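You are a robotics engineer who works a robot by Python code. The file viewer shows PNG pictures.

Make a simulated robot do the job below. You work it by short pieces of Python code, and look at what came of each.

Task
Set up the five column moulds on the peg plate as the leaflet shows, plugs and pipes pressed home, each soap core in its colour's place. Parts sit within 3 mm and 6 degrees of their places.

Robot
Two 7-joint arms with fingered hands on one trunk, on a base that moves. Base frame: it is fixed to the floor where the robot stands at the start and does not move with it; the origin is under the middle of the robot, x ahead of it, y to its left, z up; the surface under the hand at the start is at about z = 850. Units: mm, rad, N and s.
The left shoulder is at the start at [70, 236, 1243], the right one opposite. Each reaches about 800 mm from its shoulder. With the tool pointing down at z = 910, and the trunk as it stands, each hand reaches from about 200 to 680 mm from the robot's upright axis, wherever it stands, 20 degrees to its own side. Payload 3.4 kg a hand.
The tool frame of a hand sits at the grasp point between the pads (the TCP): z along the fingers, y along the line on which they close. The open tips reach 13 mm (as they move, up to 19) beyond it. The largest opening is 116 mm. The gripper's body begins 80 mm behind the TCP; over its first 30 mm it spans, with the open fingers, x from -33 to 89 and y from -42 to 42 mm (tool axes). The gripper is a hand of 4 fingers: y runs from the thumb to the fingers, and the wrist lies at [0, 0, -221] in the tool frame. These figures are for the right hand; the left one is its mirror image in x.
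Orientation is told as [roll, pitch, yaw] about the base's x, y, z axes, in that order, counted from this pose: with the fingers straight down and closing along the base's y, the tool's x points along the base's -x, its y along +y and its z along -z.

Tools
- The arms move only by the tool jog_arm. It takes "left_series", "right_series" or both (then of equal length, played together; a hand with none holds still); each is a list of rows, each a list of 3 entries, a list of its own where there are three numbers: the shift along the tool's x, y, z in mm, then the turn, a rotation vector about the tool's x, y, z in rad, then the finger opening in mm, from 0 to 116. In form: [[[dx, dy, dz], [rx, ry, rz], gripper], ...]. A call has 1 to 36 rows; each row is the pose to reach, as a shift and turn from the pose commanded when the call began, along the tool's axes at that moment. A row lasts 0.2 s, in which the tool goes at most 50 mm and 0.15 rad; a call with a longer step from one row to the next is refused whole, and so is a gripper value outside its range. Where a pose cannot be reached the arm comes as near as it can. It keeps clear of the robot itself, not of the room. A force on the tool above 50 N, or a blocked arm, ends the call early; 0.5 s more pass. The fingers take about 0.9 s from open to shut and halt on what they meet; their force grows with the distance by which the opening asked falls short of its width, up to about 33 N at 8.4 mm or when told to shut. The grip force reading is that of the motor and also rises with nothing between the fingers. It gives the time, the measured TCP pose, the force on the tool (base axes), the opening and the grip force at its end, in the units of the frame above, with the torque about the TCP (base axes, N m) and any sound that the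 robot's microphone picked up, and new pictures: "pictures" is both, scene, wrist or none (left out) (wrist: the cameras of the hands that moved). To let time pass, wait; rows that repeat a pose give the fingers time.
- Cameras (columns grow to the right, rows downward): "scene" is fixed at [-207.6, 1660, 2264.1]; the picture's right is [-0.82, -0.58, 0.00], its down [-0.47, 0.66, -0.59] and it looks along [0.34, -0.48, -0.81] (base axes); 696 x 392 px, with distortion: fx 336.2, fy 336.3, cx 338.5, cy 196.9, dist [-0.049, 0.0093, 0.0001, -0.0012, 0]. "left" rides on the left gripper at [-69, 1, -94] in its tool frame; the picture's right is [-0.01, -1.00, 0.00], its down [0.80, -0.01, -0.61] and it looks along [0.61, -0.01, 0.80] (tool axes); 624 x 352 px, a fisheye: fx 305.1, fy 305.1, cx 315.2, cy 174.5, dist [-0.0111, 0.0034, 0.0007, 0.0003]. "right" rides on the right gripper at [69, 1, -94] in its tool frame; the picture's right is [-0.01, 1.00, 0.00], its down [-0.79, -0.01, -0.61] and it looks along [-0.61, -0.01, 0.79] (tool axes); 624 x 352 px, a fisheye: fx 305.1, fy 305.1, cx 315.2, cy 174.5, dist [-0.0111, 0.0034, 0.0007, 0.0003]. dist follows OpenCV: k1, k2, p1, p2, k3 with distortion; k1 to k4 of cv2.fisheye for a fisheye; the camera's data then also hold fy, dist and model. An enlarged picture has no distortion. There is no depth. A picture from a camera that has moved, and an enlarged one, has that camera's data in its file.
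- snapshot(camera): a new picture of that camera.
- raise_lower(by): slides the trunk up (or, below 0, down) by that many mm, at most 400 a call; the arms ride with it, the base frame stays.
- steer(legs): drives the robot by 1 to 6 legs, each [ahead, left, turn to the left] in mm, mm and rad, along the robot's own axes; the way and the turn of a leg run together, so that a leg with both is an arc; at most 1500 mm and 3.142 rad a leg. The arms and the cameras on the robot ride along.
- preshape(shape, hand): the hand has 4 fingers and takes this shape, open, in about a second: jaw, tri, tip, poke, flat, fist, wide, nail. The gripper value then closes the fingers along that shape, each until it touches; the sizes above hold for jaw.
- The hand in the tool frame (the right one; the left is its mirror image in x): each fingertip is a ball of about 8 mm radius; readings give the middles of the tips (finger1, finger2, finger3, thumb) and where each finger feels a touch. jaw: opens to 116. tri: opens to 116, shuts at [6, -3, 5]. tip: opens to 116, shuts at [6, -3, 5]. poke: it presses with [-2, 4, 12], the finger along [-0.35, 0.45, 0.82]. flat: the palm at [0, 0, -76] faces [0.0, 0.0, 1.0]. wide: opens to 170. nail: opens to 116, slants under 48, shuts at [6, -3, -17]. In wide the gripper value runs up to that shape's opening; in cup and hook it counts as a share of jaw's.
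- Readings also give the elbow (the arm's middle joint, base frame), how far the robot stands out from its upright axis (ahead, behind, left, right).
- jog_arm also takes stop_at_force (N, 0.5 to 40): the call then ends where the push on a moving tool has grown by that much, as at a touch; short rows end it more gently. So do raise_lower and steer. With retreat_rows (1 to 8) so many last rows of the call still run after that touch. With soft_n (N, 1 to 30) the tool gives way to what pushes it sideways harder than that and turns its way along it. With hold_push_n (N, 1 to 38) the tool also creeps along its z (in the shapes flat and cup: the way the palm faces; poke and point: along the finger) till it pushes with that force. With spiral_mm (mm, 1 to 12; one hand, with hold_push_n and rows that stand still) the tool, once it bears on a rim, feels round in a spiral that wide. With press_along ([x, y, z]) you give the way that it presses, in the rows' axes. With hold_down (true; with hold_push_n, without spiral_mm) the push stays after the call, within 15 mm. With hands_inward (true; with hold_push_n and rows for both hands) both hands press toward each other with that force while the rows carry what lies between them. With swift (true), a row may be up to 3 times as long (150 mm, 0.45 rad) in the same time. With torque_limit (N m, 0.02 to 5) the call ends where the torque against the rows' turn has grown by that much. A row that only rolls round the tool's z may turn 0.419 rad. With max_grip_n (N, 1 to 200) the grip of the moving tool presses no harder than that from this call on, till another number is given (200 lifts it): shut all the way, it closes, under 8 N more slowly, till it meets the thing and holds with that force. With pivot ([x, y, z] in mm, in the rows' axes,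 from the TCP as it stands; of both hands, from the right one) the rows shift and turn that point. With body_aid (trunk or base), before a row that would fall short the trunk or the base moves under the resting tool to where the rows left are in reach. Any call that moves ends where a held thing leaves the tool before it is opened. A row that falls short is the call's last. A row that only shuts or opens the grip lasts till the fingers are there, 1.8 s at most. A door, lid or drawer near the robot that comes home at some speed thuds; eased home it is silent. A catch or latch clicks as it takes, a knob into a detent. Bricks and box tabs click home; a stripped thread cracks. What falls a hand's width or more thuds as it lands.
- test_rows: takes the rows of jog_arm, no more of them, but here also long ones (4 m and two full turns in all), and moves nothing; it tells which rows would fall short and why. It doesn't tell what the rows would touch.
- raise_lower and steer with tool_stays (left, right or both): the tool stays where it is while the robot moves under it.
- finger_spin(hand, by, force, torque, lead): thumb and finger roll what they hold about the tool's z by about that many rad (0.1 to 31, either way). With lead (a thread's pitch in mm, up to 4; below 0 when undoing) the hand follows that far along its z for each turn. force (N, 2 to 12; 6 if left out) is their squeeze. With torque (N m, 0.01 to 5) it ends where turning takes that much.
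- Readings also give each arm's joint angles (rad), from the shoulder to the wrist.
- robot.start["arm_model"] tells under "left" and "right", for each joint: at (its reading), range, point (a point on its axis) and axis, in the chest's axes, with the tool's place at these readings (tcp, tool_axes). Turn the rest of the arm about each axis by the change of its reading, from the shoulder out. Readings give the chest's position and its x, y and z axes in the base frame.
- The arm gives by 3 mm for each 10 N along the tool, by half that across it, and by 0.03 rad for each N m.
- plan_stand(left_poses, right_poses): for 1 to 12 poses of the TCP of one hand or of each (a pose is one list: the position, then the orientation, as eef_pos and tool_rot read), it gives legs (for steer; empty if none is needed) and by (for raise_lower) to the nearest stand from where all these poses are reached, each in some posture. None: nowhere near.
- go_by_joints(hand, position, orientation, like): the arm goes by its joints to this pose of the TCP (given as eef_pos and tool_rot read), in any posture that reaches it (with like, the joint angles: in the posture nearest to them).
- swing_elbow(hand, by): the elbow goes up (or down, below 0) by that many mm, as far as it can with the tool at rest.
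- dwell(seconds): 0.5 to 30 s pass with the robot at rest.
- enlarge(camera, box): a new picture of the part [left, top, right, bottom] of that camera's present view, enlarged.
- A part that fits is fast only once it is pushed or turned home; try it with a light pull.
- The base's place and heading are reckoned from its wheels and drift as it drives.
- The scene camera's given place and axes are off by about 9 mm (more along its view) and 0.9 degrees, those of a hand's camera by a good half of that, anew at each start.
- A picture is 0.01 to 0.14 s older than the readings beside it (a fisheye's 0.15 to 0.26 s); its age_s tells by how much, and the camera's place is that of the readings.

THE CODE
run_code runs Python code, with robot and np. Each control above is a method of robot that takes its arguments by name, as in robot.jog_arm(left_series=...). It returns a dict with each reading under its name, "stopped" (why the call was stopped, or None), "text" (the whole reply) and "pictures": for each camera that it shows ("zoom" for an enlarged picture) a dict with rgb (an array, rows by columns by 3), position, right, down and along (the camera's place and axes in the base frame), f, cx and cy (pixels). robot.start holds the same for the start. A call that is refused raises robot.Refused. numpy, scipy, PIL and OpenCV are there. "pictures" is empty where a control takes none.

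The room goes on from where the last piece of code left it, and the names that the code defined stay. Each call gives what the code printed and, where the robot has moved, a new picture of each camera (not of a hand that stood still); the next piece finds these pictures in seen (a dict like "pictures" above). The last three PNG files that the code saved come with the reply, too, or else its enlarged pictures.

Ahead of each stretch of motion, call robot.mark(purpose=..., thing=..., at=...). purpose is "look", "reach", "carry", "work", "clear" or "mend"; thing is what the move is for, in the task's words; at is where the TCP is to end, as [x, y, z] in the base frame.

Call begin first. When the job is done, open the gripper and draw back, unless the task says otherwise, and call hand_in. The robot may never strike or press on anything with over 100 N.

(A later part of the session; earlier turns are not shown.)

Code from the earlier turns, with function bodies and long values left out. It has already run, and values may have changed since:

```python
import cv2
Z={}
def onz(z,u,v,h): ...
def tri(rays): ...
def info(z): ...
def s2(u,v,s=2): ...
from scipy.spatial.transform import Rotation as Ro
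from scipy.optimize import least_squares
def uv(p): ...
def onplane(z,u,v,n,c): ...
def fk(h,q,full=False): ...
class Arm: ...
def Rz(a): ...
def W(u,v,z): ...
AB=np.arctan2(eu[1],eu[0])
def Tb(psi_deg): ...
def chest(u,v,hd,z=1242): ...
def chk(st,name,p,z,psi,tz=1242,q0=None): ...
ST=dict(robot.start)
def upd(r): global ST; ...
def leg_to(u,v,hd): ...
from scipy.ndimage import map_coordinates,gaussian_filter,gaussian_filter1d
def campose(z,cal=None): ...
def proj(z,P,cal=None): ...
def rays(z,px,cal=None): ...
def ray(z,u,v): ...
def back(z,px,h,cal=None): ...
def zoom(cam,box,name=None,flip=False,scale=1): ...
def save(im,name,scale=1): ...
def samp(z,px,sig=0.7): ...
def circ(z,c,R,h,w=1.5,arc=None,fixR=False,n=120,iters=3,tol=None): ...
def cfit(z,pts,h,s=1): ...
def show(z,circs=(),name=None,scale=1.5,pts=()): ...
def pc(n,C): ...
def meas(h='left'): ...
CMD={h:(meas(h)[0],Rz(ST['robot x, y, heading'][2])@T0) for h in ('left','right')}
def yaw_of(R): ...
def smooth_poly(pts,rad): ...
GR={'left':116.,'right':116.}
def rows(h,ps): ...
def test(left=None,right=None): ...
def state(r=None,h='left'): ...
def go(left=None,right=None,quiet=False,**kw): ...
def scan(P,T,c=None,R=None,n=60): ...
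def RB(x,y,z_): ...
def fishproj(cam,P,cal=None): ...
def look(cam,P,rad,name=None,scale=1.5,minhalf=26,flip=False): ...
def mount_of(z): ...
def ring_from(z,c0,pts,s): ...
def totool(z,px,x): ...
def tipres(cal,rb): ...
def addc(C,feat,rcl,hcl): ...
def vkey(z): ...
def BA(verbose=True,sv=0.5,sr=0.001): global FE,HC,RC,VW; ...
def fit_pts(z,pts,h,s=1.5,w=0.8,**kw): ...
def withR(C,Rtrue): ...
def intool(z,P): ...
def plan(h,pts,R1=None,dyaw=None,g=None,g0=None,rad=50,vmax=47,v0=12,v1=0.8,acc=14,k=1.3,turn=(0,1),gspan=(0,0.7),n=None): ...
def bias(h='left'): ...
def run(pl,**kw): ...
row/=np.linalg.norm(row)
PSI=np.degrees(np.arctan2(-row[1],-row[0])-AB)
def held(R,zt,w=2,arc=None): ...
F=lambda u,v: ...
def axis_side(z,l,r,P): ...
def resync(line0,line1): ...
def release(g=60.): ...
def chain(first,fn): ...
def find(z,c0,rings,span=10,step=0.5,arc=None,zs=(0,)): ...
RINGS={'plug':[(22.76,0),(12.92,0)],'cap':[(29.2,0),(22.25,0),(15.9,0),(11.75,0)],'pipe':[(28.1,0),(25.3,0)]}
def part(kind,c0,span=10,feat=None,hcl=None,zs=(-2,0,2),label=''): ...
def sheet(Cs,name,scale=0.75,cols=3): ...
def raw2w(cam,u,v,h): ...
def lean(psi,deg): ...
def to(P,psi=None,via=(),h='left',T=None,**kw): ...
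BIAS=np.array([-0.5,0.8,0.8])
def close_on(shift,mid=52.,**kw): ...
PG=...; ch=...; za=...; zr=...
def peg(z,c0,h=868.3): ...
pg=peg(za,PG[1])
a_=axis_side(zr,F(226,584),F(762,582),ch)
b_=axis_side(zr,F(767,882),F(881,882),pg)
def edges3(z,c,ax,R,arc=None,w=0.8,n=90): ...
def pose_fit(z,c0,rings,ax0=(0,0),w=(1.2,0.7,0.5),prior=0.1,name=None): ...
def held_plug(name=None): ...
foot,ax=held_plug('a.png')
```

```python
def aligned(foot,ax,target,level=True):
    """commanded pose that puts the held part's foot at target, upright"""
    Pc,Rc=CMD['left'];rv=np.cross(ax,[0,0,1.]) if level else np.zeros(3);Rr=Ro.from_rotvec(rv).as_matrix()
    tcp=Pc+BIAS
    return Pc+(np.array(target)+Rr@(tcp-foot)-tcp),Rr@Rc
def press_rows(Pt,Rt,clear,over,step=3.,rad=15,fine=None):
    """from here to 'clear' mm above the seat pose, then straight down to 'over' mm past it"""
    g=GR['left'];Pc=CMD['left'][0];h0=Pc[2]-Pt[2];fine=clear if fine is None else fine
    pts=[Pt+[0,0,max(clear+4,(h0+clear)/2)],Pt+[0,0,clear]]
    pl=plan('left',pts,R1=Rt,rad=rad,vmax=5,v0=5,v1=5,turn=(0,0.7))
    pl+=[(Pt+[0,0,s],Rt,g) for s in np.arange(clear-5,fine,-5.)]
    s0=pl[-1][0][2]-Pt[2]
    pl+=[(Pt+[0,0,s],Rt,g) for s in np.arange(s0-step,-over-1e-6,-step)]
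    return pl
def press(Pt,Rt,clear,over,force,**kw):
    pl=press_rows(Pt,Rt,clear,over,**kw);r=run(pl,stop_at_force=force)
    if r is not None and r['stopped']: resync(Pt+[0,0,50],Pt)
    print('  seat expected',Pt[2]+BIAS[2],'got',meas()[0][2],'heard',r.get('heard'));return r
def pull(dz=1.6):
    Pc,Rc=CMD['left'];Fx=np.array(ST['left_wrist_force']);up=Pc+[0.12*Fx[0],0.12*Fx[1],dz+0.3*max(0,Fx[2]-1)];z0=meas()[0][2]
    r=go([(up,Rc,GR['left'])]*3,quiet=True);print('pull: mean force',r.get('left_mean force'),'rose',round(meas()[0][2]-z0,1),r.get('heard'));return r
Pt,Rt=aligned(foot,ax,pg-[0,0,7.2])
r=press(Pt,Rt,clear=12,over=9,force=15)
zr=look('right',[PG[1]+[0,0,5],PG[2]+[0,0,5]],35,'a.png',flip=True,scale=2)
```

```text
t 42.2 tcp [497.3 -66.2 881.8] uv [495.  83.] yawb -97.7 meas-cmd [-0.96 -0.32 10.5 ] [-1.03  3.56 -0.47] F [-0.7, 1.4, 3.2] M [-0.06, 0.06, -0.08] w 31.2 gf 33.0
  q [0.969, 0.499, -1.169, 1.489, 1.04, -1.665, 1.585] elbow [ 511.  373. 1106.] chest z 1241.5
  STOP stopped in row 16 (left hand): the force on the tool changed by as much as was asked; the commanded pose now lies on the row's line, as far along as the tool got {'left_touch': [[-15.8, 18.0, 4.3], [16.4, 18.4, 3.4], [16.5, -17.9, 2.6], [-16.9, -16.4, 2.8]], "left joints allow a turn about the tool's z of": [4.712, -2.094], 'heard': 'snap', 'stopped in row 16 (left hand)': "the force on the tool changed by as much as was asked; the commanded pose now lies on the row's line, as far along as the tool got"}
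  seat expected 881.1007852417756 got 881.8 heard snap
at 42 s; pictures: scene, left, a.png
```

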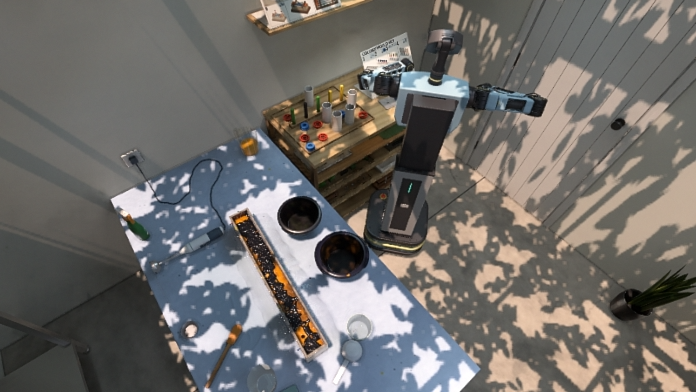

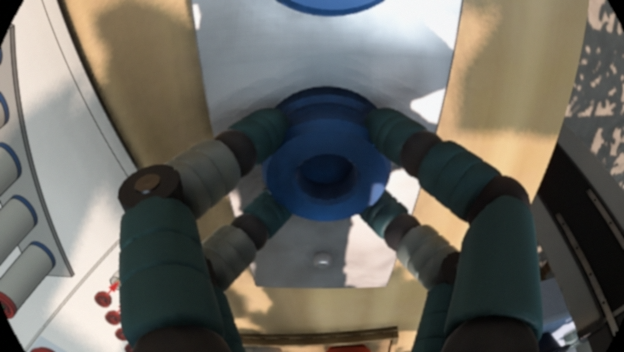

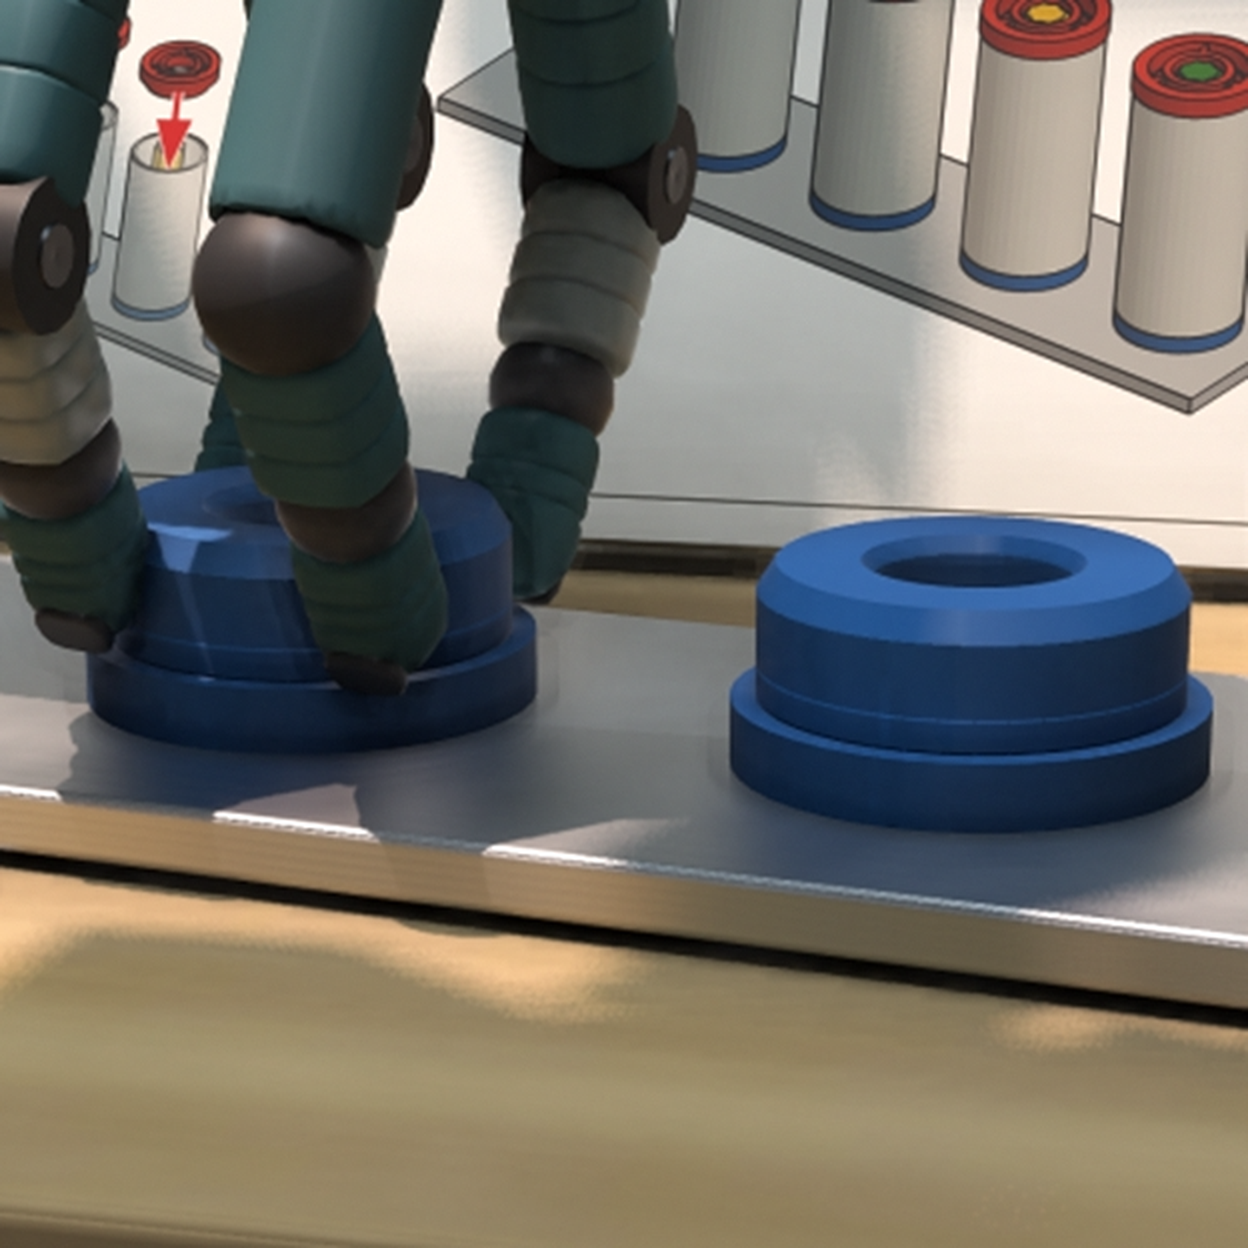

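```python
robot.mark(purpose='work',thing='blue plug',at=meas()[0].tolist())
r=pull()
if r['left_mean force'][2]<-1.8:
    P=meas()[0];b2=np.r_[FE['b2'],881]
    pl=chain(release(58),lambda:to(np.r_[b2[:2],1010],psi=-180,via=[np.r_[P[:2],935],W(535,250,1030),W(640,470,1042),W(632,705,1042)],rad=[30,70,150,40],turn=(0.08,0.95)))
    print(len(pl));print(np.array([uv(p[0]) for p in pl]).round(0).tolist())
    robot.mark(purpose='reach',thing='blue plug',at=[b2[0],b2[1],879])
    r=run(pl)
```

```text
pull: mean force [-0.84, 0.12, -2.07] rose 0.2 None
21
[[495.0, 84.0, 883.0], [495.0, 84.0, 902.0], [497.0, 91.0, 932.0], [505.0, 124.0, 958.0], [515.0, 164.0, 980.0], [525.0, 203.0, 1002.0], [537.0, 244.0, 1019.0], [554.0, 285.0, 1030.0], [573.0, 327.0, 1033.0], [592.0, 368.0, 1036.0], [610.0, 411.0, 1038.0], [623.0, 455.0, 1039.0], [632.0, 500.0, 1040.0], [636.0, 546.0, 1041.0], [637.0, 592.0, 1041.0], [635.0, 638.0, 1041.0], [633.0, 683.0, 1039.0], [631.0, 714.0, 1027.0], [629.0, 729.0, 1014.0], [628.0, 733.0, 1010.0], [628.0, 734.0, 1009.0]]
t 49.0 tcp [ 815.7  515.9 1010.1] uv [627. 734.] yawb 179.8 meas-cmd [-0.8   0.04  0.9 ] [-1.1  -3.23 -1.14] F [0.4, -0.5, 0.5] M [0.02, 0.01, -0.02] w 57.6 gf 0.1
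  q [1.189, 2.395, -1.58, 1.662, 1.834, -1.279, -1.499] elbow [ 332.  729. 1312.] chest z 1243.7
    {"left joints allow a turn about the tool's z of": [1.396, -5.061]}
at 49 s; pictures: scene, left
```

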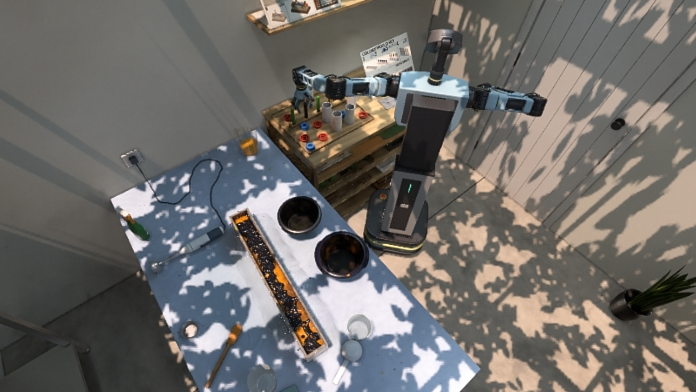

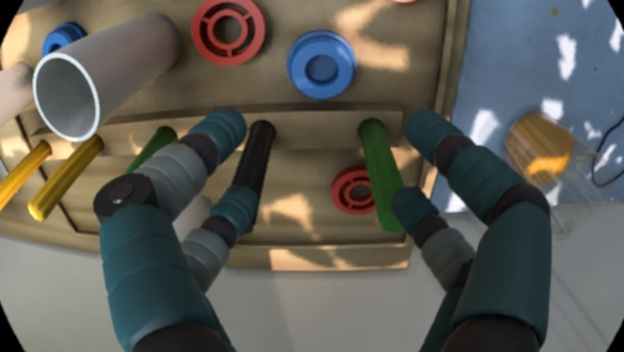

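```python
Cs=[part('plug',np.r_[FE['b2'],881.2],5,'b2'),part('cap',raw2w('left',229,30,875),5,'r4'),part('pipe',raw2w('left',66,96,977.7),5,'p4'),part('cap',np.r_[FE['r5'],875],5,'r5')]
sheet(Cs,'a.png',cols=4,scale=0.6)
Z['l5_g']=zoom('left',[335,105,435,245],'b.png',scale=1.5)
Z['l5_y']=zoom('left',[0,115,130,240],'c.png',scale=1.5)
BA(sv=0.8,sr=0.0015)
print({k:uv(np.r_[v[:2],0])[:2].round(1).tolist() for k,v in FE.items()})
```

```text
b2 at given height [814.39 517.23 881.2 ] uv [625.6 734.5] | by radius [814.4  517.23 881.18] rms 0.03 frac 1.00
r4 at given height [761.29 459.01 875.  ] uv [592.  663.2] | by radius [761.34 458.8  874.34] rms 0.05 frac 0.93
p4 at given height [744.43 386.55 977.7 ] uv [597.3 589. ] | by radius [744.43 385.76 977.04] rms 0.05 frac 0.98
r5 at given height [946.4  518.58 875.  ] uv [751.3 774.7] | by radius [946.73 518.56 874.63] rms 0.08 frac 0.78
cal [-3.65 -3.27  0.51] [ 5.41 -3.35  2.76] sd [0.32 0.32 0.64] [1.72 1.69 1.65] tool off [-2.26  3.66  2.39] cost 27.1
{'cap': 29.09, 'pipe': 28.03, 'ptop': 22.85, 'sock': 12.95} {'cap_tray': 873.6, 'pipe_tray': 976.6, 'plug_tray': 880.0}
{'b1': [680.4, 632.0], 'b2': [815.0, 517.1], 'b3': [906.6, 445.9], 'b4': [868.1, 200.7], 'b5': [702.6, 294.6], 'p1': [694.5, 191.9], 'p4': [744.7, 385.4], 'p5': [930.0, 326.4], 'r1': [588.0, 222.6], 'r2': [670.4, 527.5], 'r4': [761.6, 458.5], 'r5': [947.5, 518.4], 'peg1': [533.4, 13.2, 867.8], 'rackA': [752.0, 168.9, 874.9], 'rackB': [787.2, 158.7, 875.7]}
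view shifts [0.89 0.82 1.16 0.85 1.58 0.8 ]
{'b1': [463.7, 804.5], 'b2': [626.2, 734.5], 'b3': [734.7, 693.5], 'b4': [770.2, 447.8], 'b5': [584.5, 488.8], 'p1': [606.9, 388.2], 'p4': [597.9, 588.0], 'p5': [792.4, 586.2], 'r1': [496.2, 386.2], 'r2': [484.9, 701.8], 'r4': [592.5, 662.8], 'r5': [752.4, 774.8], 'peg1': [505.7, 170.0], 'rackA': [668.7, 383.2], 'rackB': [705.4, 383.8]}
at 49 s; pictures: a.png, b.png, c.png
```

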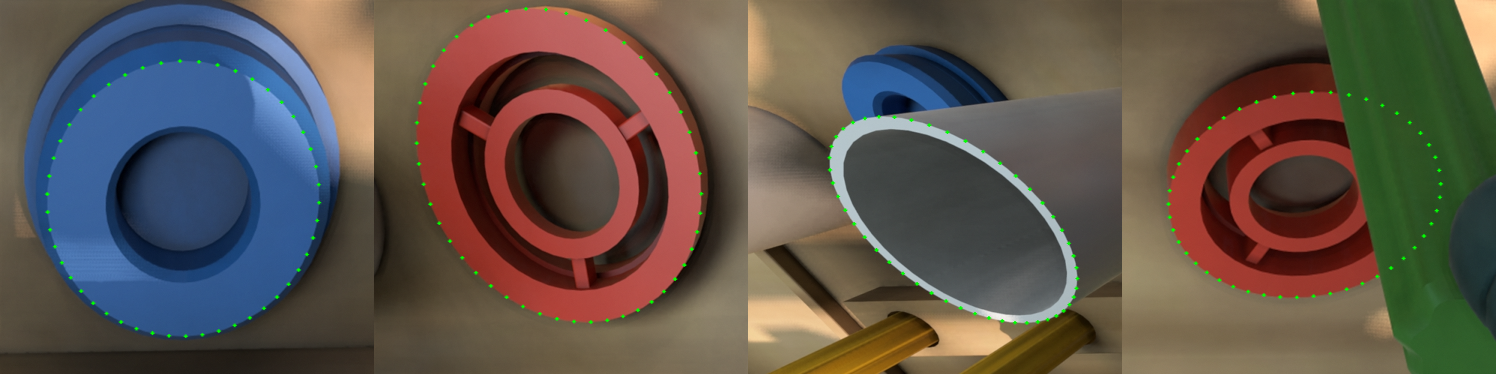

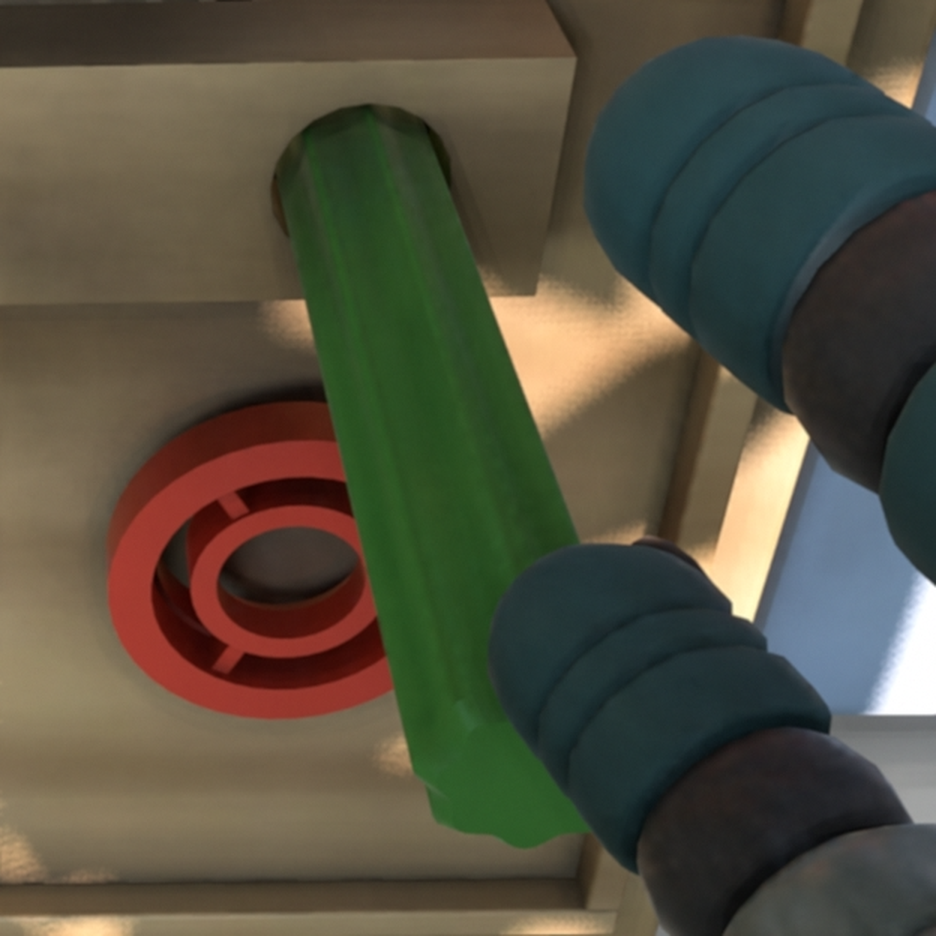

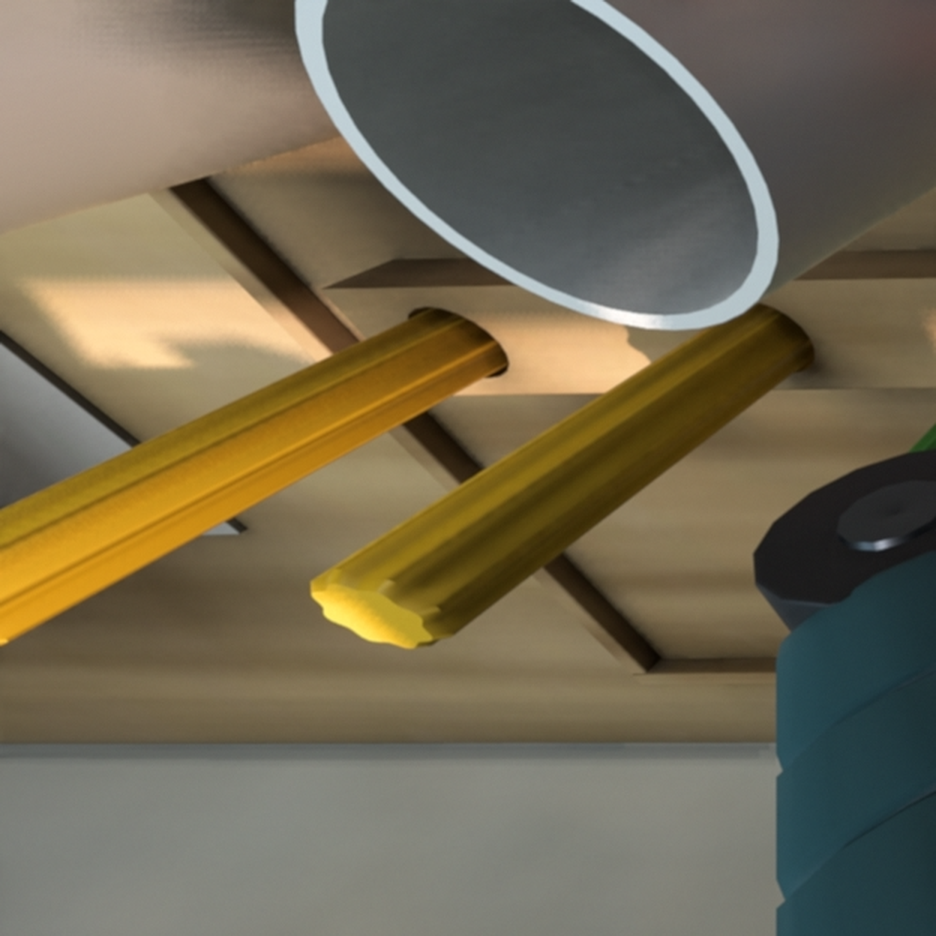

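```python
tgt=np.r_[(FE['b2']+Cs[0]['c0'][:2])/2,879.5]
r=run(to(tgt,via=[tgt+[0,0,70]],g=52,v1=1.2,gspan=(0,0.3)))
C=part('plug',np.r_[FE['b2'],881],3,label='b2');it=intool(C['z'],C['cR']);print(it)
```

```text
t 50.8 tcp [812.6 515.9 880.6] uv [624. 733.] yawb 179.8 meas-cmd [-2.58 -0.46  1.9 ] [-0.5  -1.32 -1.14] F [0.8, -0.4, -0.1] M [-0.02, 0.01, -0.03] w 51.8 gf 0.1
  q [1.307, 2.224, -1.969, 1.56, 1.773, -0.972, -1.487] elbow [ 366.  728. 1267.] chest z 1240.2
    {"left joints allow a turn about the tool's z of": [1.396, -5.061]}
b2 at given height [813.17 519.73 881.  ] uv [623.7 736.5] | by radius [815.19 519.32 878.36] rms 0.05 frac 0.93
[ 1.77 -2.84  1.24]
at 51 s; pictures: scene, left, 113_zoom.png
```

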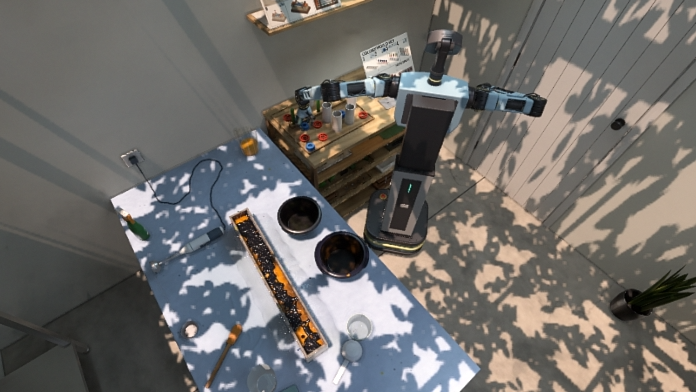

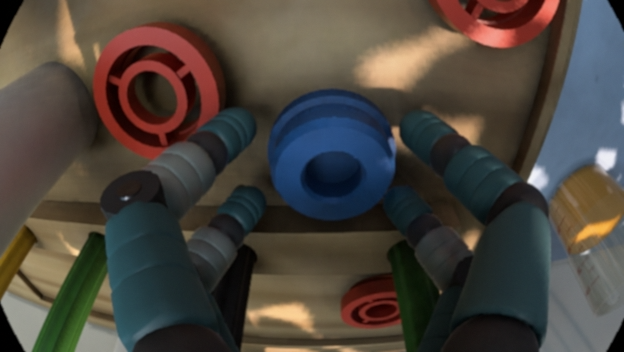

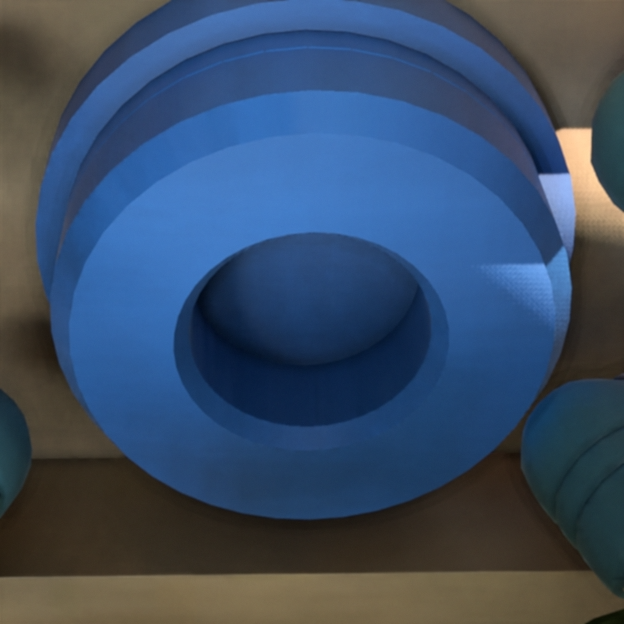

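```python
r=close_on([2.2,-2.9,3.0],mid=48.)
def ok4(r,lo,hi): return len(r.get('left_touch',[]))>=4 and lo<r['left_grip_width']<hi
if ok4(r,27,36):
    PG[1]=np.r_[pg[:2],868.3];PG[0]=np.r_[533.3,12.8,868.3]
    P=CMD['left'][0]+BIAS
    stop=np.r_[(PG[0]+36*row)[:2],910]
    pl=to(stop,psi=PSI,via=[np.r_[P[:2],1040],W(635,480,1040),W(535,300,1025)],rad=[45,120,70],turn=(0.2,0.9))
    print(len(pl));print(np.array([uv(p[0]) for p in pl]).round(0).tolist())
    robot.mark(purpose='carry',thing='blue plug',at=[PG[0][0],PG[0][1],881])
    r=run(pl)
    za=look('left',PG[0],12);pg=peg(za,PG[0]);show(za,[(pg,3.1),(pg-[0,0,7.2],6.0)],'a.png')
    zr=look('right',[PG[0]+[0,0,5],meas()[0]-[0,0,10]],35,'b.png',flip=True,scale=2)
    foot,ax=held_plug('c.png');print(pg-foot)
```

```text
t 52.4 tcp [817.  518.3 876.1] uv [628. 736.] yawb 179.8 meas-cmd [-1.15 -0.17  0.4 ] [-1.1  -3.23 -1.14] F [0.3, 0.0, -0.7] M [0.02, 0.0, -0.01] w 33.7 gf 23.7
  q [1.319, 2.21, -1.984, 1.532, 1.782, -0.967, -1.501] elbow [ 372.  729. 1266.] chest z 1240.2
    {'left_touch': [[-14.6, 19.8, 6.4], [16.5, 18.8, 4.8], [15.0, -20.4, 5.2], [-16.2, -19.0, 2.9]], "left joints allow a turn about the tool's z of": [1.396, -5.061]}
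20
[[629.0, 737.0, 894.0], [629.0, 737.0, 927.0], [629.0, 737.0, 971.0], [629.0, 733.0, 1017.0], [630.0, 695.0, 1039.0], [631.0, 649.0, 1039.0], [632.0, 602.0, 1039.0], [632.0, 556.0, 1039.0], [627.0, 512.0, 1038.0], [618.0, 470.0, 1037.0], [605.0, 430.0, 1035.0], [586.0, 390.0, 1032.0], [564.0, 349.0, 1028.0], [544.0, 309.0, 1015.0], [530.0, 273.0, 990.0], [521.0, 244.0, 956.0], [516.0, 222.0, 930.0], [512.0, 209.0, 915.0], [511.0, 206.0, 910.0], [511.0, 205.0, 909.0]]
t 58.0 tcp [547.4  45.6 909.3] uv [510. 205.] yawb -97.7 meas-cmd [-1.45  0.9   0.1 ] [ 0.25 -1.4   0.02] F [-0.2, 0.2, -1.0] M [0.01, -0.01, 0.04] w 32.5 gf 23.3
  q [0.826, 1.009, -1.077, 2.018, 1.162, -1.583, 1.623] elbow [ 540.  514. 1137.] chest z 1241.5
    {'left_touch': [[-16.2, 17.8, 3.3], [16.9, 19.5, 4.2], [14.9, -21.1, 5.0], [-16.1, -19.1, 4.1]], "left joints allow a turn about the tool's z of": [4.712, -1.396]}
peg top [532.65  13.35 868.3 ]
  shoulder (array([532.87,  13.25, 864.  ]), 'R 6.30 rms 0.08 frac 0.91')
  foot (array([532.74,  13.26, 861.1 ]), 'R 5.99 rms 0.03 frac 1.00')
centre [548.97  47.77 915.42] tilt deg [0.28 0.76] inliers 0.94
  in tool [ 0.29 -0.1  -5.28] foot [548.85  47.46 891.87]
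[-16.2  -34.11 -23.57]
at 58 s; pictures: scene, left, a.png, b.png, c.png
```

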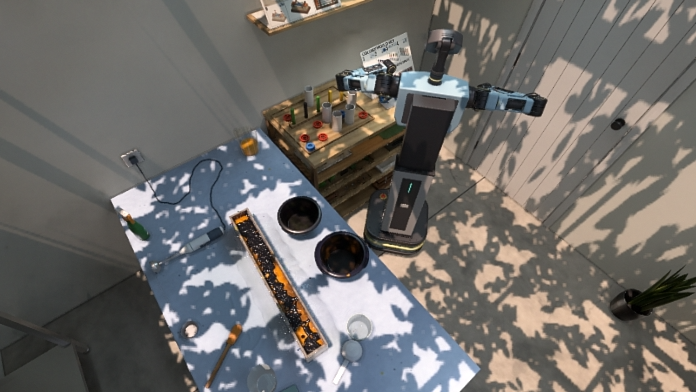

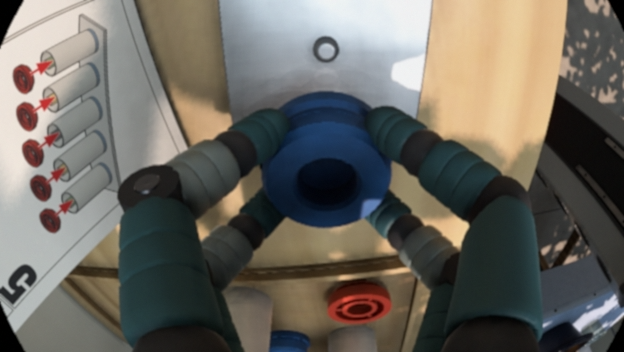

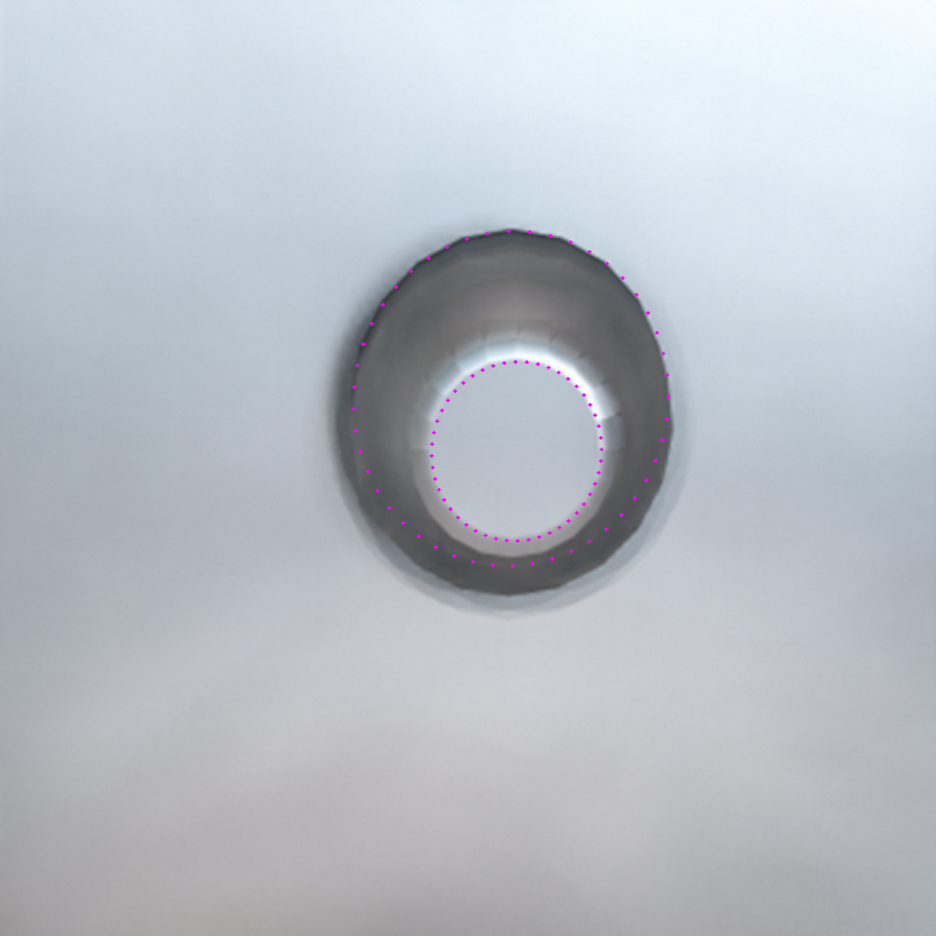

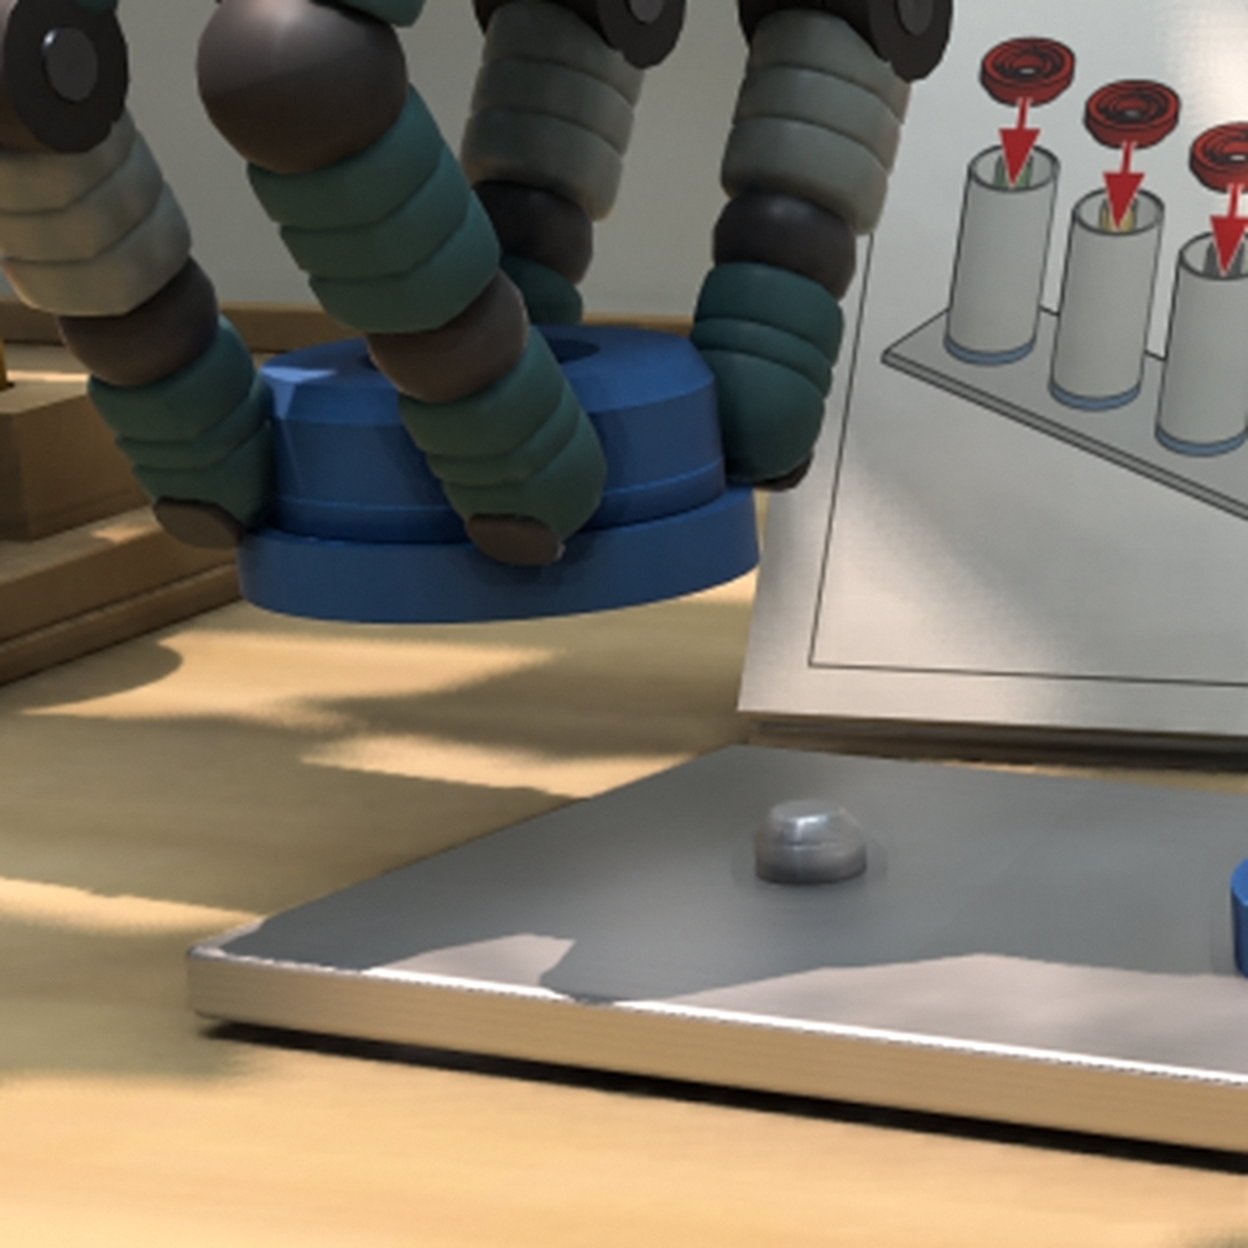

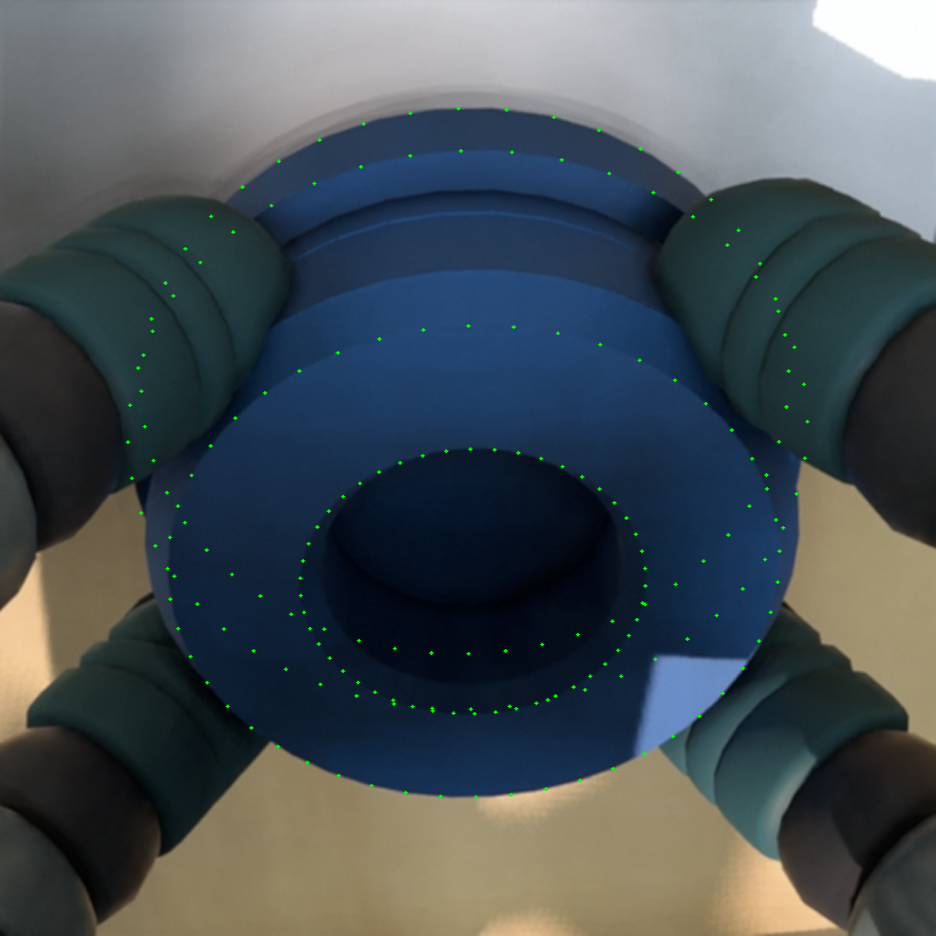

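```python
Pt,Rt=aligned(foot,ax,pg-[0,0,7.2]);PG[0]=pg
r=press(Pt,Rt,clear=12,over=9,force=15)
if r.get('heard'):
    robot.mark(purpose='work',thing='blue plug',at=meas()[0].tolist());r=pull(1.9)
zr=look('right',[PG[0]+[0,0,5],PG[1]+[0,0,5]],35,'a.png',flip=True,scale=1.5)
zs=zoom('scene',[296,130,326,160],'b.png',scale=2)
```

```text
t 62.1 tcp [532.   12.4 879.1] uv [505. 169.] yawb -97.8 meas-cmd [-0.56  2.05  9.7 ] [ 0.88  0.41 -1.96] F [0.9, 1.2, 1.7] M [0.0, 0.08, -0.1] w 32.5 gf 32.6
  q [0.834, 0.836, -1.124, 1.847, 1.082, -1.58, 1.613] elbow [ 533.  471. 1116.] chest z 1241.4
  STOP stopped in row 17 (left hand): the force on the tool changed by as much as was asked; the commanded pose now lies on the row's line, as far along as the tool got {'left_touch': [[-15.3, 19.7, 5.7], [17.0, 19.1, 3.9], [15.0, -21.2, 6.1], [-15.9, -19.7, 5.3]], "left joints allow a turn about the tool's z of": [4.712, -1.745], 'heard': 'snap', 'stopped in row 17 (left hand)': "the force on the tool changed by as much as was asked; the commanded pose now lies on the row's line, as far along as the tool got"}
  seat expected 879.2005479934498 got 879.1 heard snap
pull: mean force [0.65, -1.51, -3.1] rose 0.1 None
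at 63 s; pictures: scene, left, a.png, b.png
```

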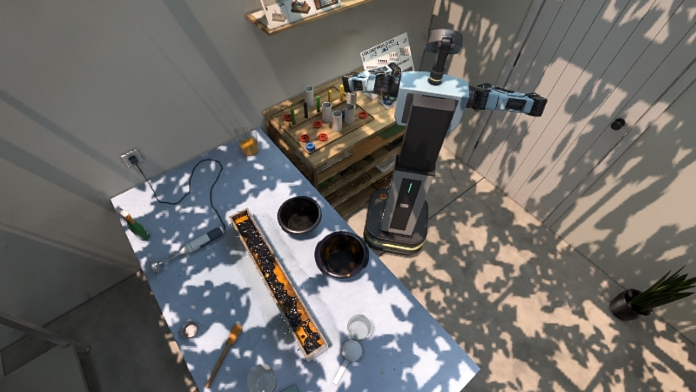

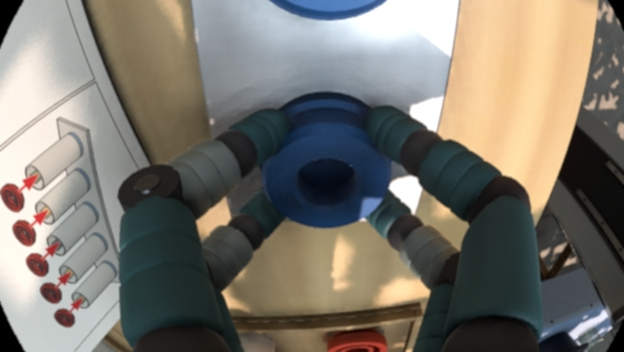

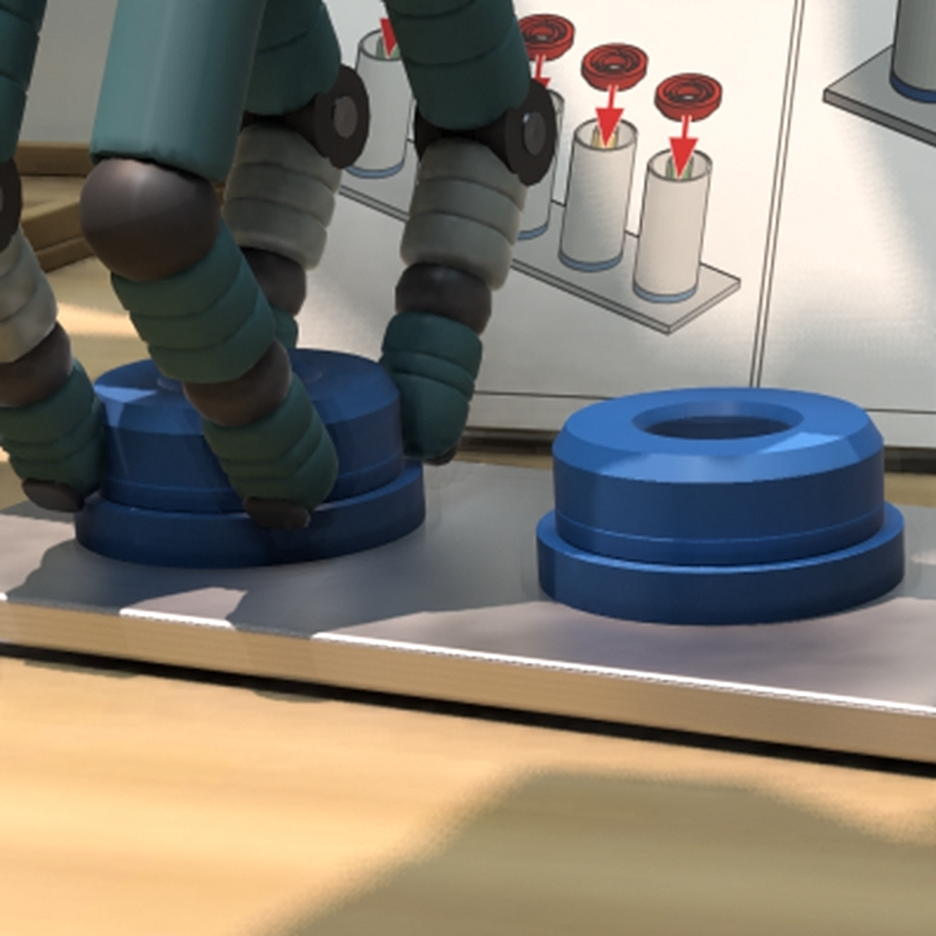

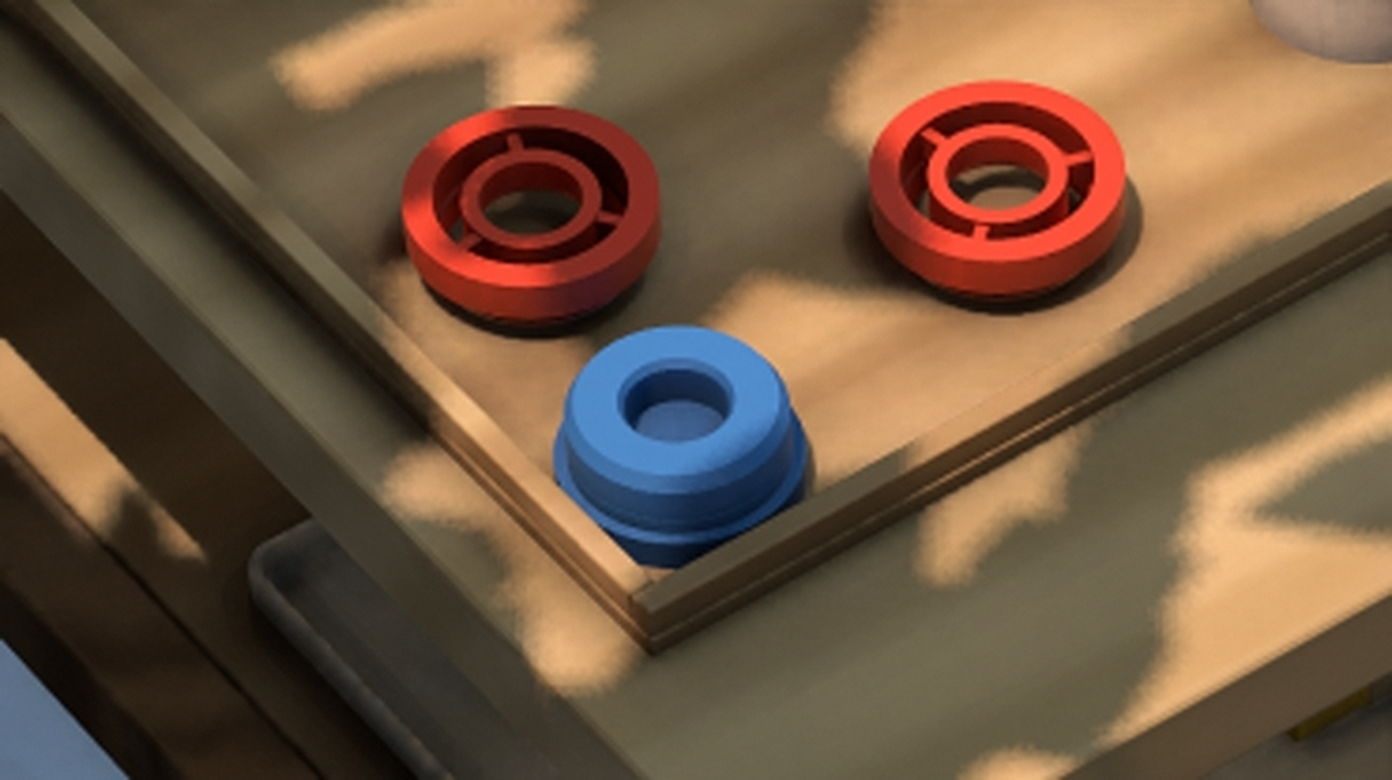

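```python
b1s=onz(zs,*s2(676,396),880.5);off=np.r_[FE['b1'],880.5]-b1s
foot_=onz(zs,*s2(652,652),851);o,d=ray(zs,*s2(647,614));t=((foot_-o)[:2]@d[:2])/(d[:2]@d[:2]);print('rim top',o+t*d)
hr=(o+t*d)[2]
for nm,p in (('inner corner',(651,580)),('outer corner',(647,614)),('front inner',(1391,180)),('left inner',(70,0))): print(nm,uv(onz(zs,*s2(*p),hr)+off)-uv(np.r_[FE['b1'],0]))
FE0=dict(FE);FE0['r3']=(onz(zs,*s2(531,198),874)+off)[:2];print('r3',uv(np.r_[FE0['r3'],0]),'r2',uv(onz(zs,*s2(997,173),874)+off))
def stand_for(us_v,hd,u=66):
    a=np.radians(hd);return (u,us_v-(71*np.sin(a)+236*np.cos(a)),hd)
Bs=stand_for(316,-32);print(Bs)
def chk2(st,name,P,z,psi,tz=1242):
    c,R=chest(*st,tz);sh=c+R@np.array([67,234,0]);w=np.r_[P[:2],z+221]
    d=np.linalg.norm((w-sh)[:2]);az=np.degrees(np.arctan2(*(R.T@(w-sh))[[1,0]]))
    print(name,'dist %.0f  full %.0f  az %.0f  upper arm %.0f'%(d,np.linalg.norm(w-sh),az,az+np.degrees(np.arccos(min(1,np.linalg.norm(w-sh)/580)))))
PG[3]=PG[2]-85.3*row;PG[4]=PG[2]-170.6*row
for n in ('b1','b5','p1','p4','r1','r2','r3','r4'): chk2(Bs,n,FE0[n],880 if n[0]!='p' else 1000,0)
for i in range(5): chk2(Bs,'P%d'%(i+1),PG[i],880,0)
for n,p in (('y2',W(687,407,0)),('y1',W(685,500,0)),('g2',W(683,592,0)),('k',W(681,685,0)),('g1',W(679,777,0))): chk2(Bs,n,p,975,0)
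```

```text
rim top [695.51 675.56 863.18]
inner corner [-28.4   27.78 863.18]
outer corner [-36.32  34.31 863.18]
front inner [ -28.14 -178.39  863.18]
left inner [207.23  30.   863.18]
r3 [540.99 791.64   0.  ] r2 [483.03 702.85 874.  ]
(66, np.float64(153.48491706764102), -32)
b1 dist 533  full 551  az 99  upper arm 117
b5 dist 375  full 401  az 59  upper arm 106
p1 dist 363  full 364  az 43  upper arm 95
p4 dist 441  full 441  az 70  upper arm 111
r1 dist 255  full 291  az 48  upper arm 108
r2 dist 451  full 473  az 91  upper arm 126
r3 dist 557  full 574  az 91  upper arm 99
r4 dist 486  full 507  az 77  upper arm 107
P1 dist 293  full 325  az 2  upper arm 58
P2 dist 336  full 364  az -12  upper arm 39
P3 dist 392  full 416  az -22  upper arm 23
P4 dist 457  full 478  az -29  upper arm 5
P5 dist 528  full 546  az -35  upper arm -15
y2 dist 445  full 448  az 44  upper arm 83
y1 dist 471  full 473  az 55  upper arm 90
g2 dist 512  full 514  az 65  upper arm 92
k dist 566  full 568  az 73  upper arm 84
g1 dist 629  full 631  az 79  upper arm 79
at 63 s; pictures: none, as the robot has not moved
```

```python
def base_T(st=None):
    if st is None: x,y,th=ST['robot x, y, heading'];return np.array([x,y,0.]),Rz(th)
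    return W(st[0],st[1],0),Rz(AB+np.radians(st[2]))
def before_drive(P,T,st):
    """the pose that becomes (P,T) once the base has gone to st"""
    t0,R0=base_T();t1,R1=base_T(st);return R0@R1.T@(np.array(P)-t1)+t0,R0@R1.T@T
def drive(st):
    t0,R0=base_T();r=upd(robot.steer(legs=[leg_to(*st)]));t1,R1=base_T()
    for h in CMD: CMD[h]=(R1@R0.T@(CMD[h][0]-t0)+t1,R1@R0.T@CMD[h][1])
    print('base',uv(t1),np.degrees(ST['robot x, y, heading'][2]-AB));state(r);return r
P=meas()[0];Pp,Tp=before_drive(np.r_[FE['b1'],1015],Tb(PSI),Bs);print(uv(Pp))
pl=chain(release(54),lambda:to(Pp,T=Tp,via=[np.r_[P[:2],935],W(545,290,1030),W(650,480,1040),W(650,760,1040)],rad=[30,60,150,100],turn=(0.1,1),v1=6))
print(len(pl));print(np.array([uv(p[0]) for p in pl]).round(0).tolist())
robot.mark(purpose='reach',thing='blue plug',at=[FE['b1'][0],FE['b1'][1],880])
r=run(pl)
if r is not None: r=drive(Bs)
```

```text
[ 631.27  874.2  1015.  ]
21
[[506.0, 167.0, 880.0], [506.0, 168.0, 899.0], [507.0, 173.0, 930.0], [517.0, 202.0, 961.0], [528.0, 237.0, 988.0], [542.0, 273.0, 1013.0], [559.0, 313.0, 1028.0], [581.0, 353.0, 1033.0], [603.0, 393.0, 1035.0], [621.0, 435.0, 1036.0], [635.0, 479.0, 1038.0], [644.0, 524.0, 1039.0], [649.0, 570.0, 1039.0], [651.0, 616.0, 1039.0], [651.0, 662.0, 1039.0], [650.0, 707.0, 1038.0], [647.0, 753.0, 1034.0], [643.0, 799.0, 1029.0], [638.0, 837.0, 1022.0], [634.0, 862.0, 1017.0], [632.0, 874.0, 1014.0]]
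t 69.9 tcp [ 860.6  649.9 1014. ] uv [631. 875.] yawb -114.0 meas-cmd [-0.96  1.63 -0.2 ] [-2.23 -0.28  3.07] F [0.2, -0.1, -0.3] M [0.0, -0.03, -0.03] w 54.1 gf 0.0
  q [1.229, 2.234, -1.695, 1.005, 1.972, -1.361, -0.86] elbow [ 372.  725. 1289.] chest z 1242.9
    {"left joints allow a turn about the tool's z of": [2.094, -4.014]}
base [ 68.86 151.56   0.  ] -32.17417522377691
t 72.0 tcp [ 680.3  630.2 1014.8] uv [464. 803.] yawb -97.8 meas-cmd [-4.5   3.39  0.6 ] [-2.55  0.44  1.06] F [-0.1, -0.3, -0.3] M [0.02, -0.01, -0.01] w 54.1 gf 0.0
  q [1.229, 2.236, -1.695, 1.009, 1.97, -1.36, -0.857] elbow [ 256.  585. 1289.] chest z 1242.7
at 72 s; pictures: scene, right, left
```

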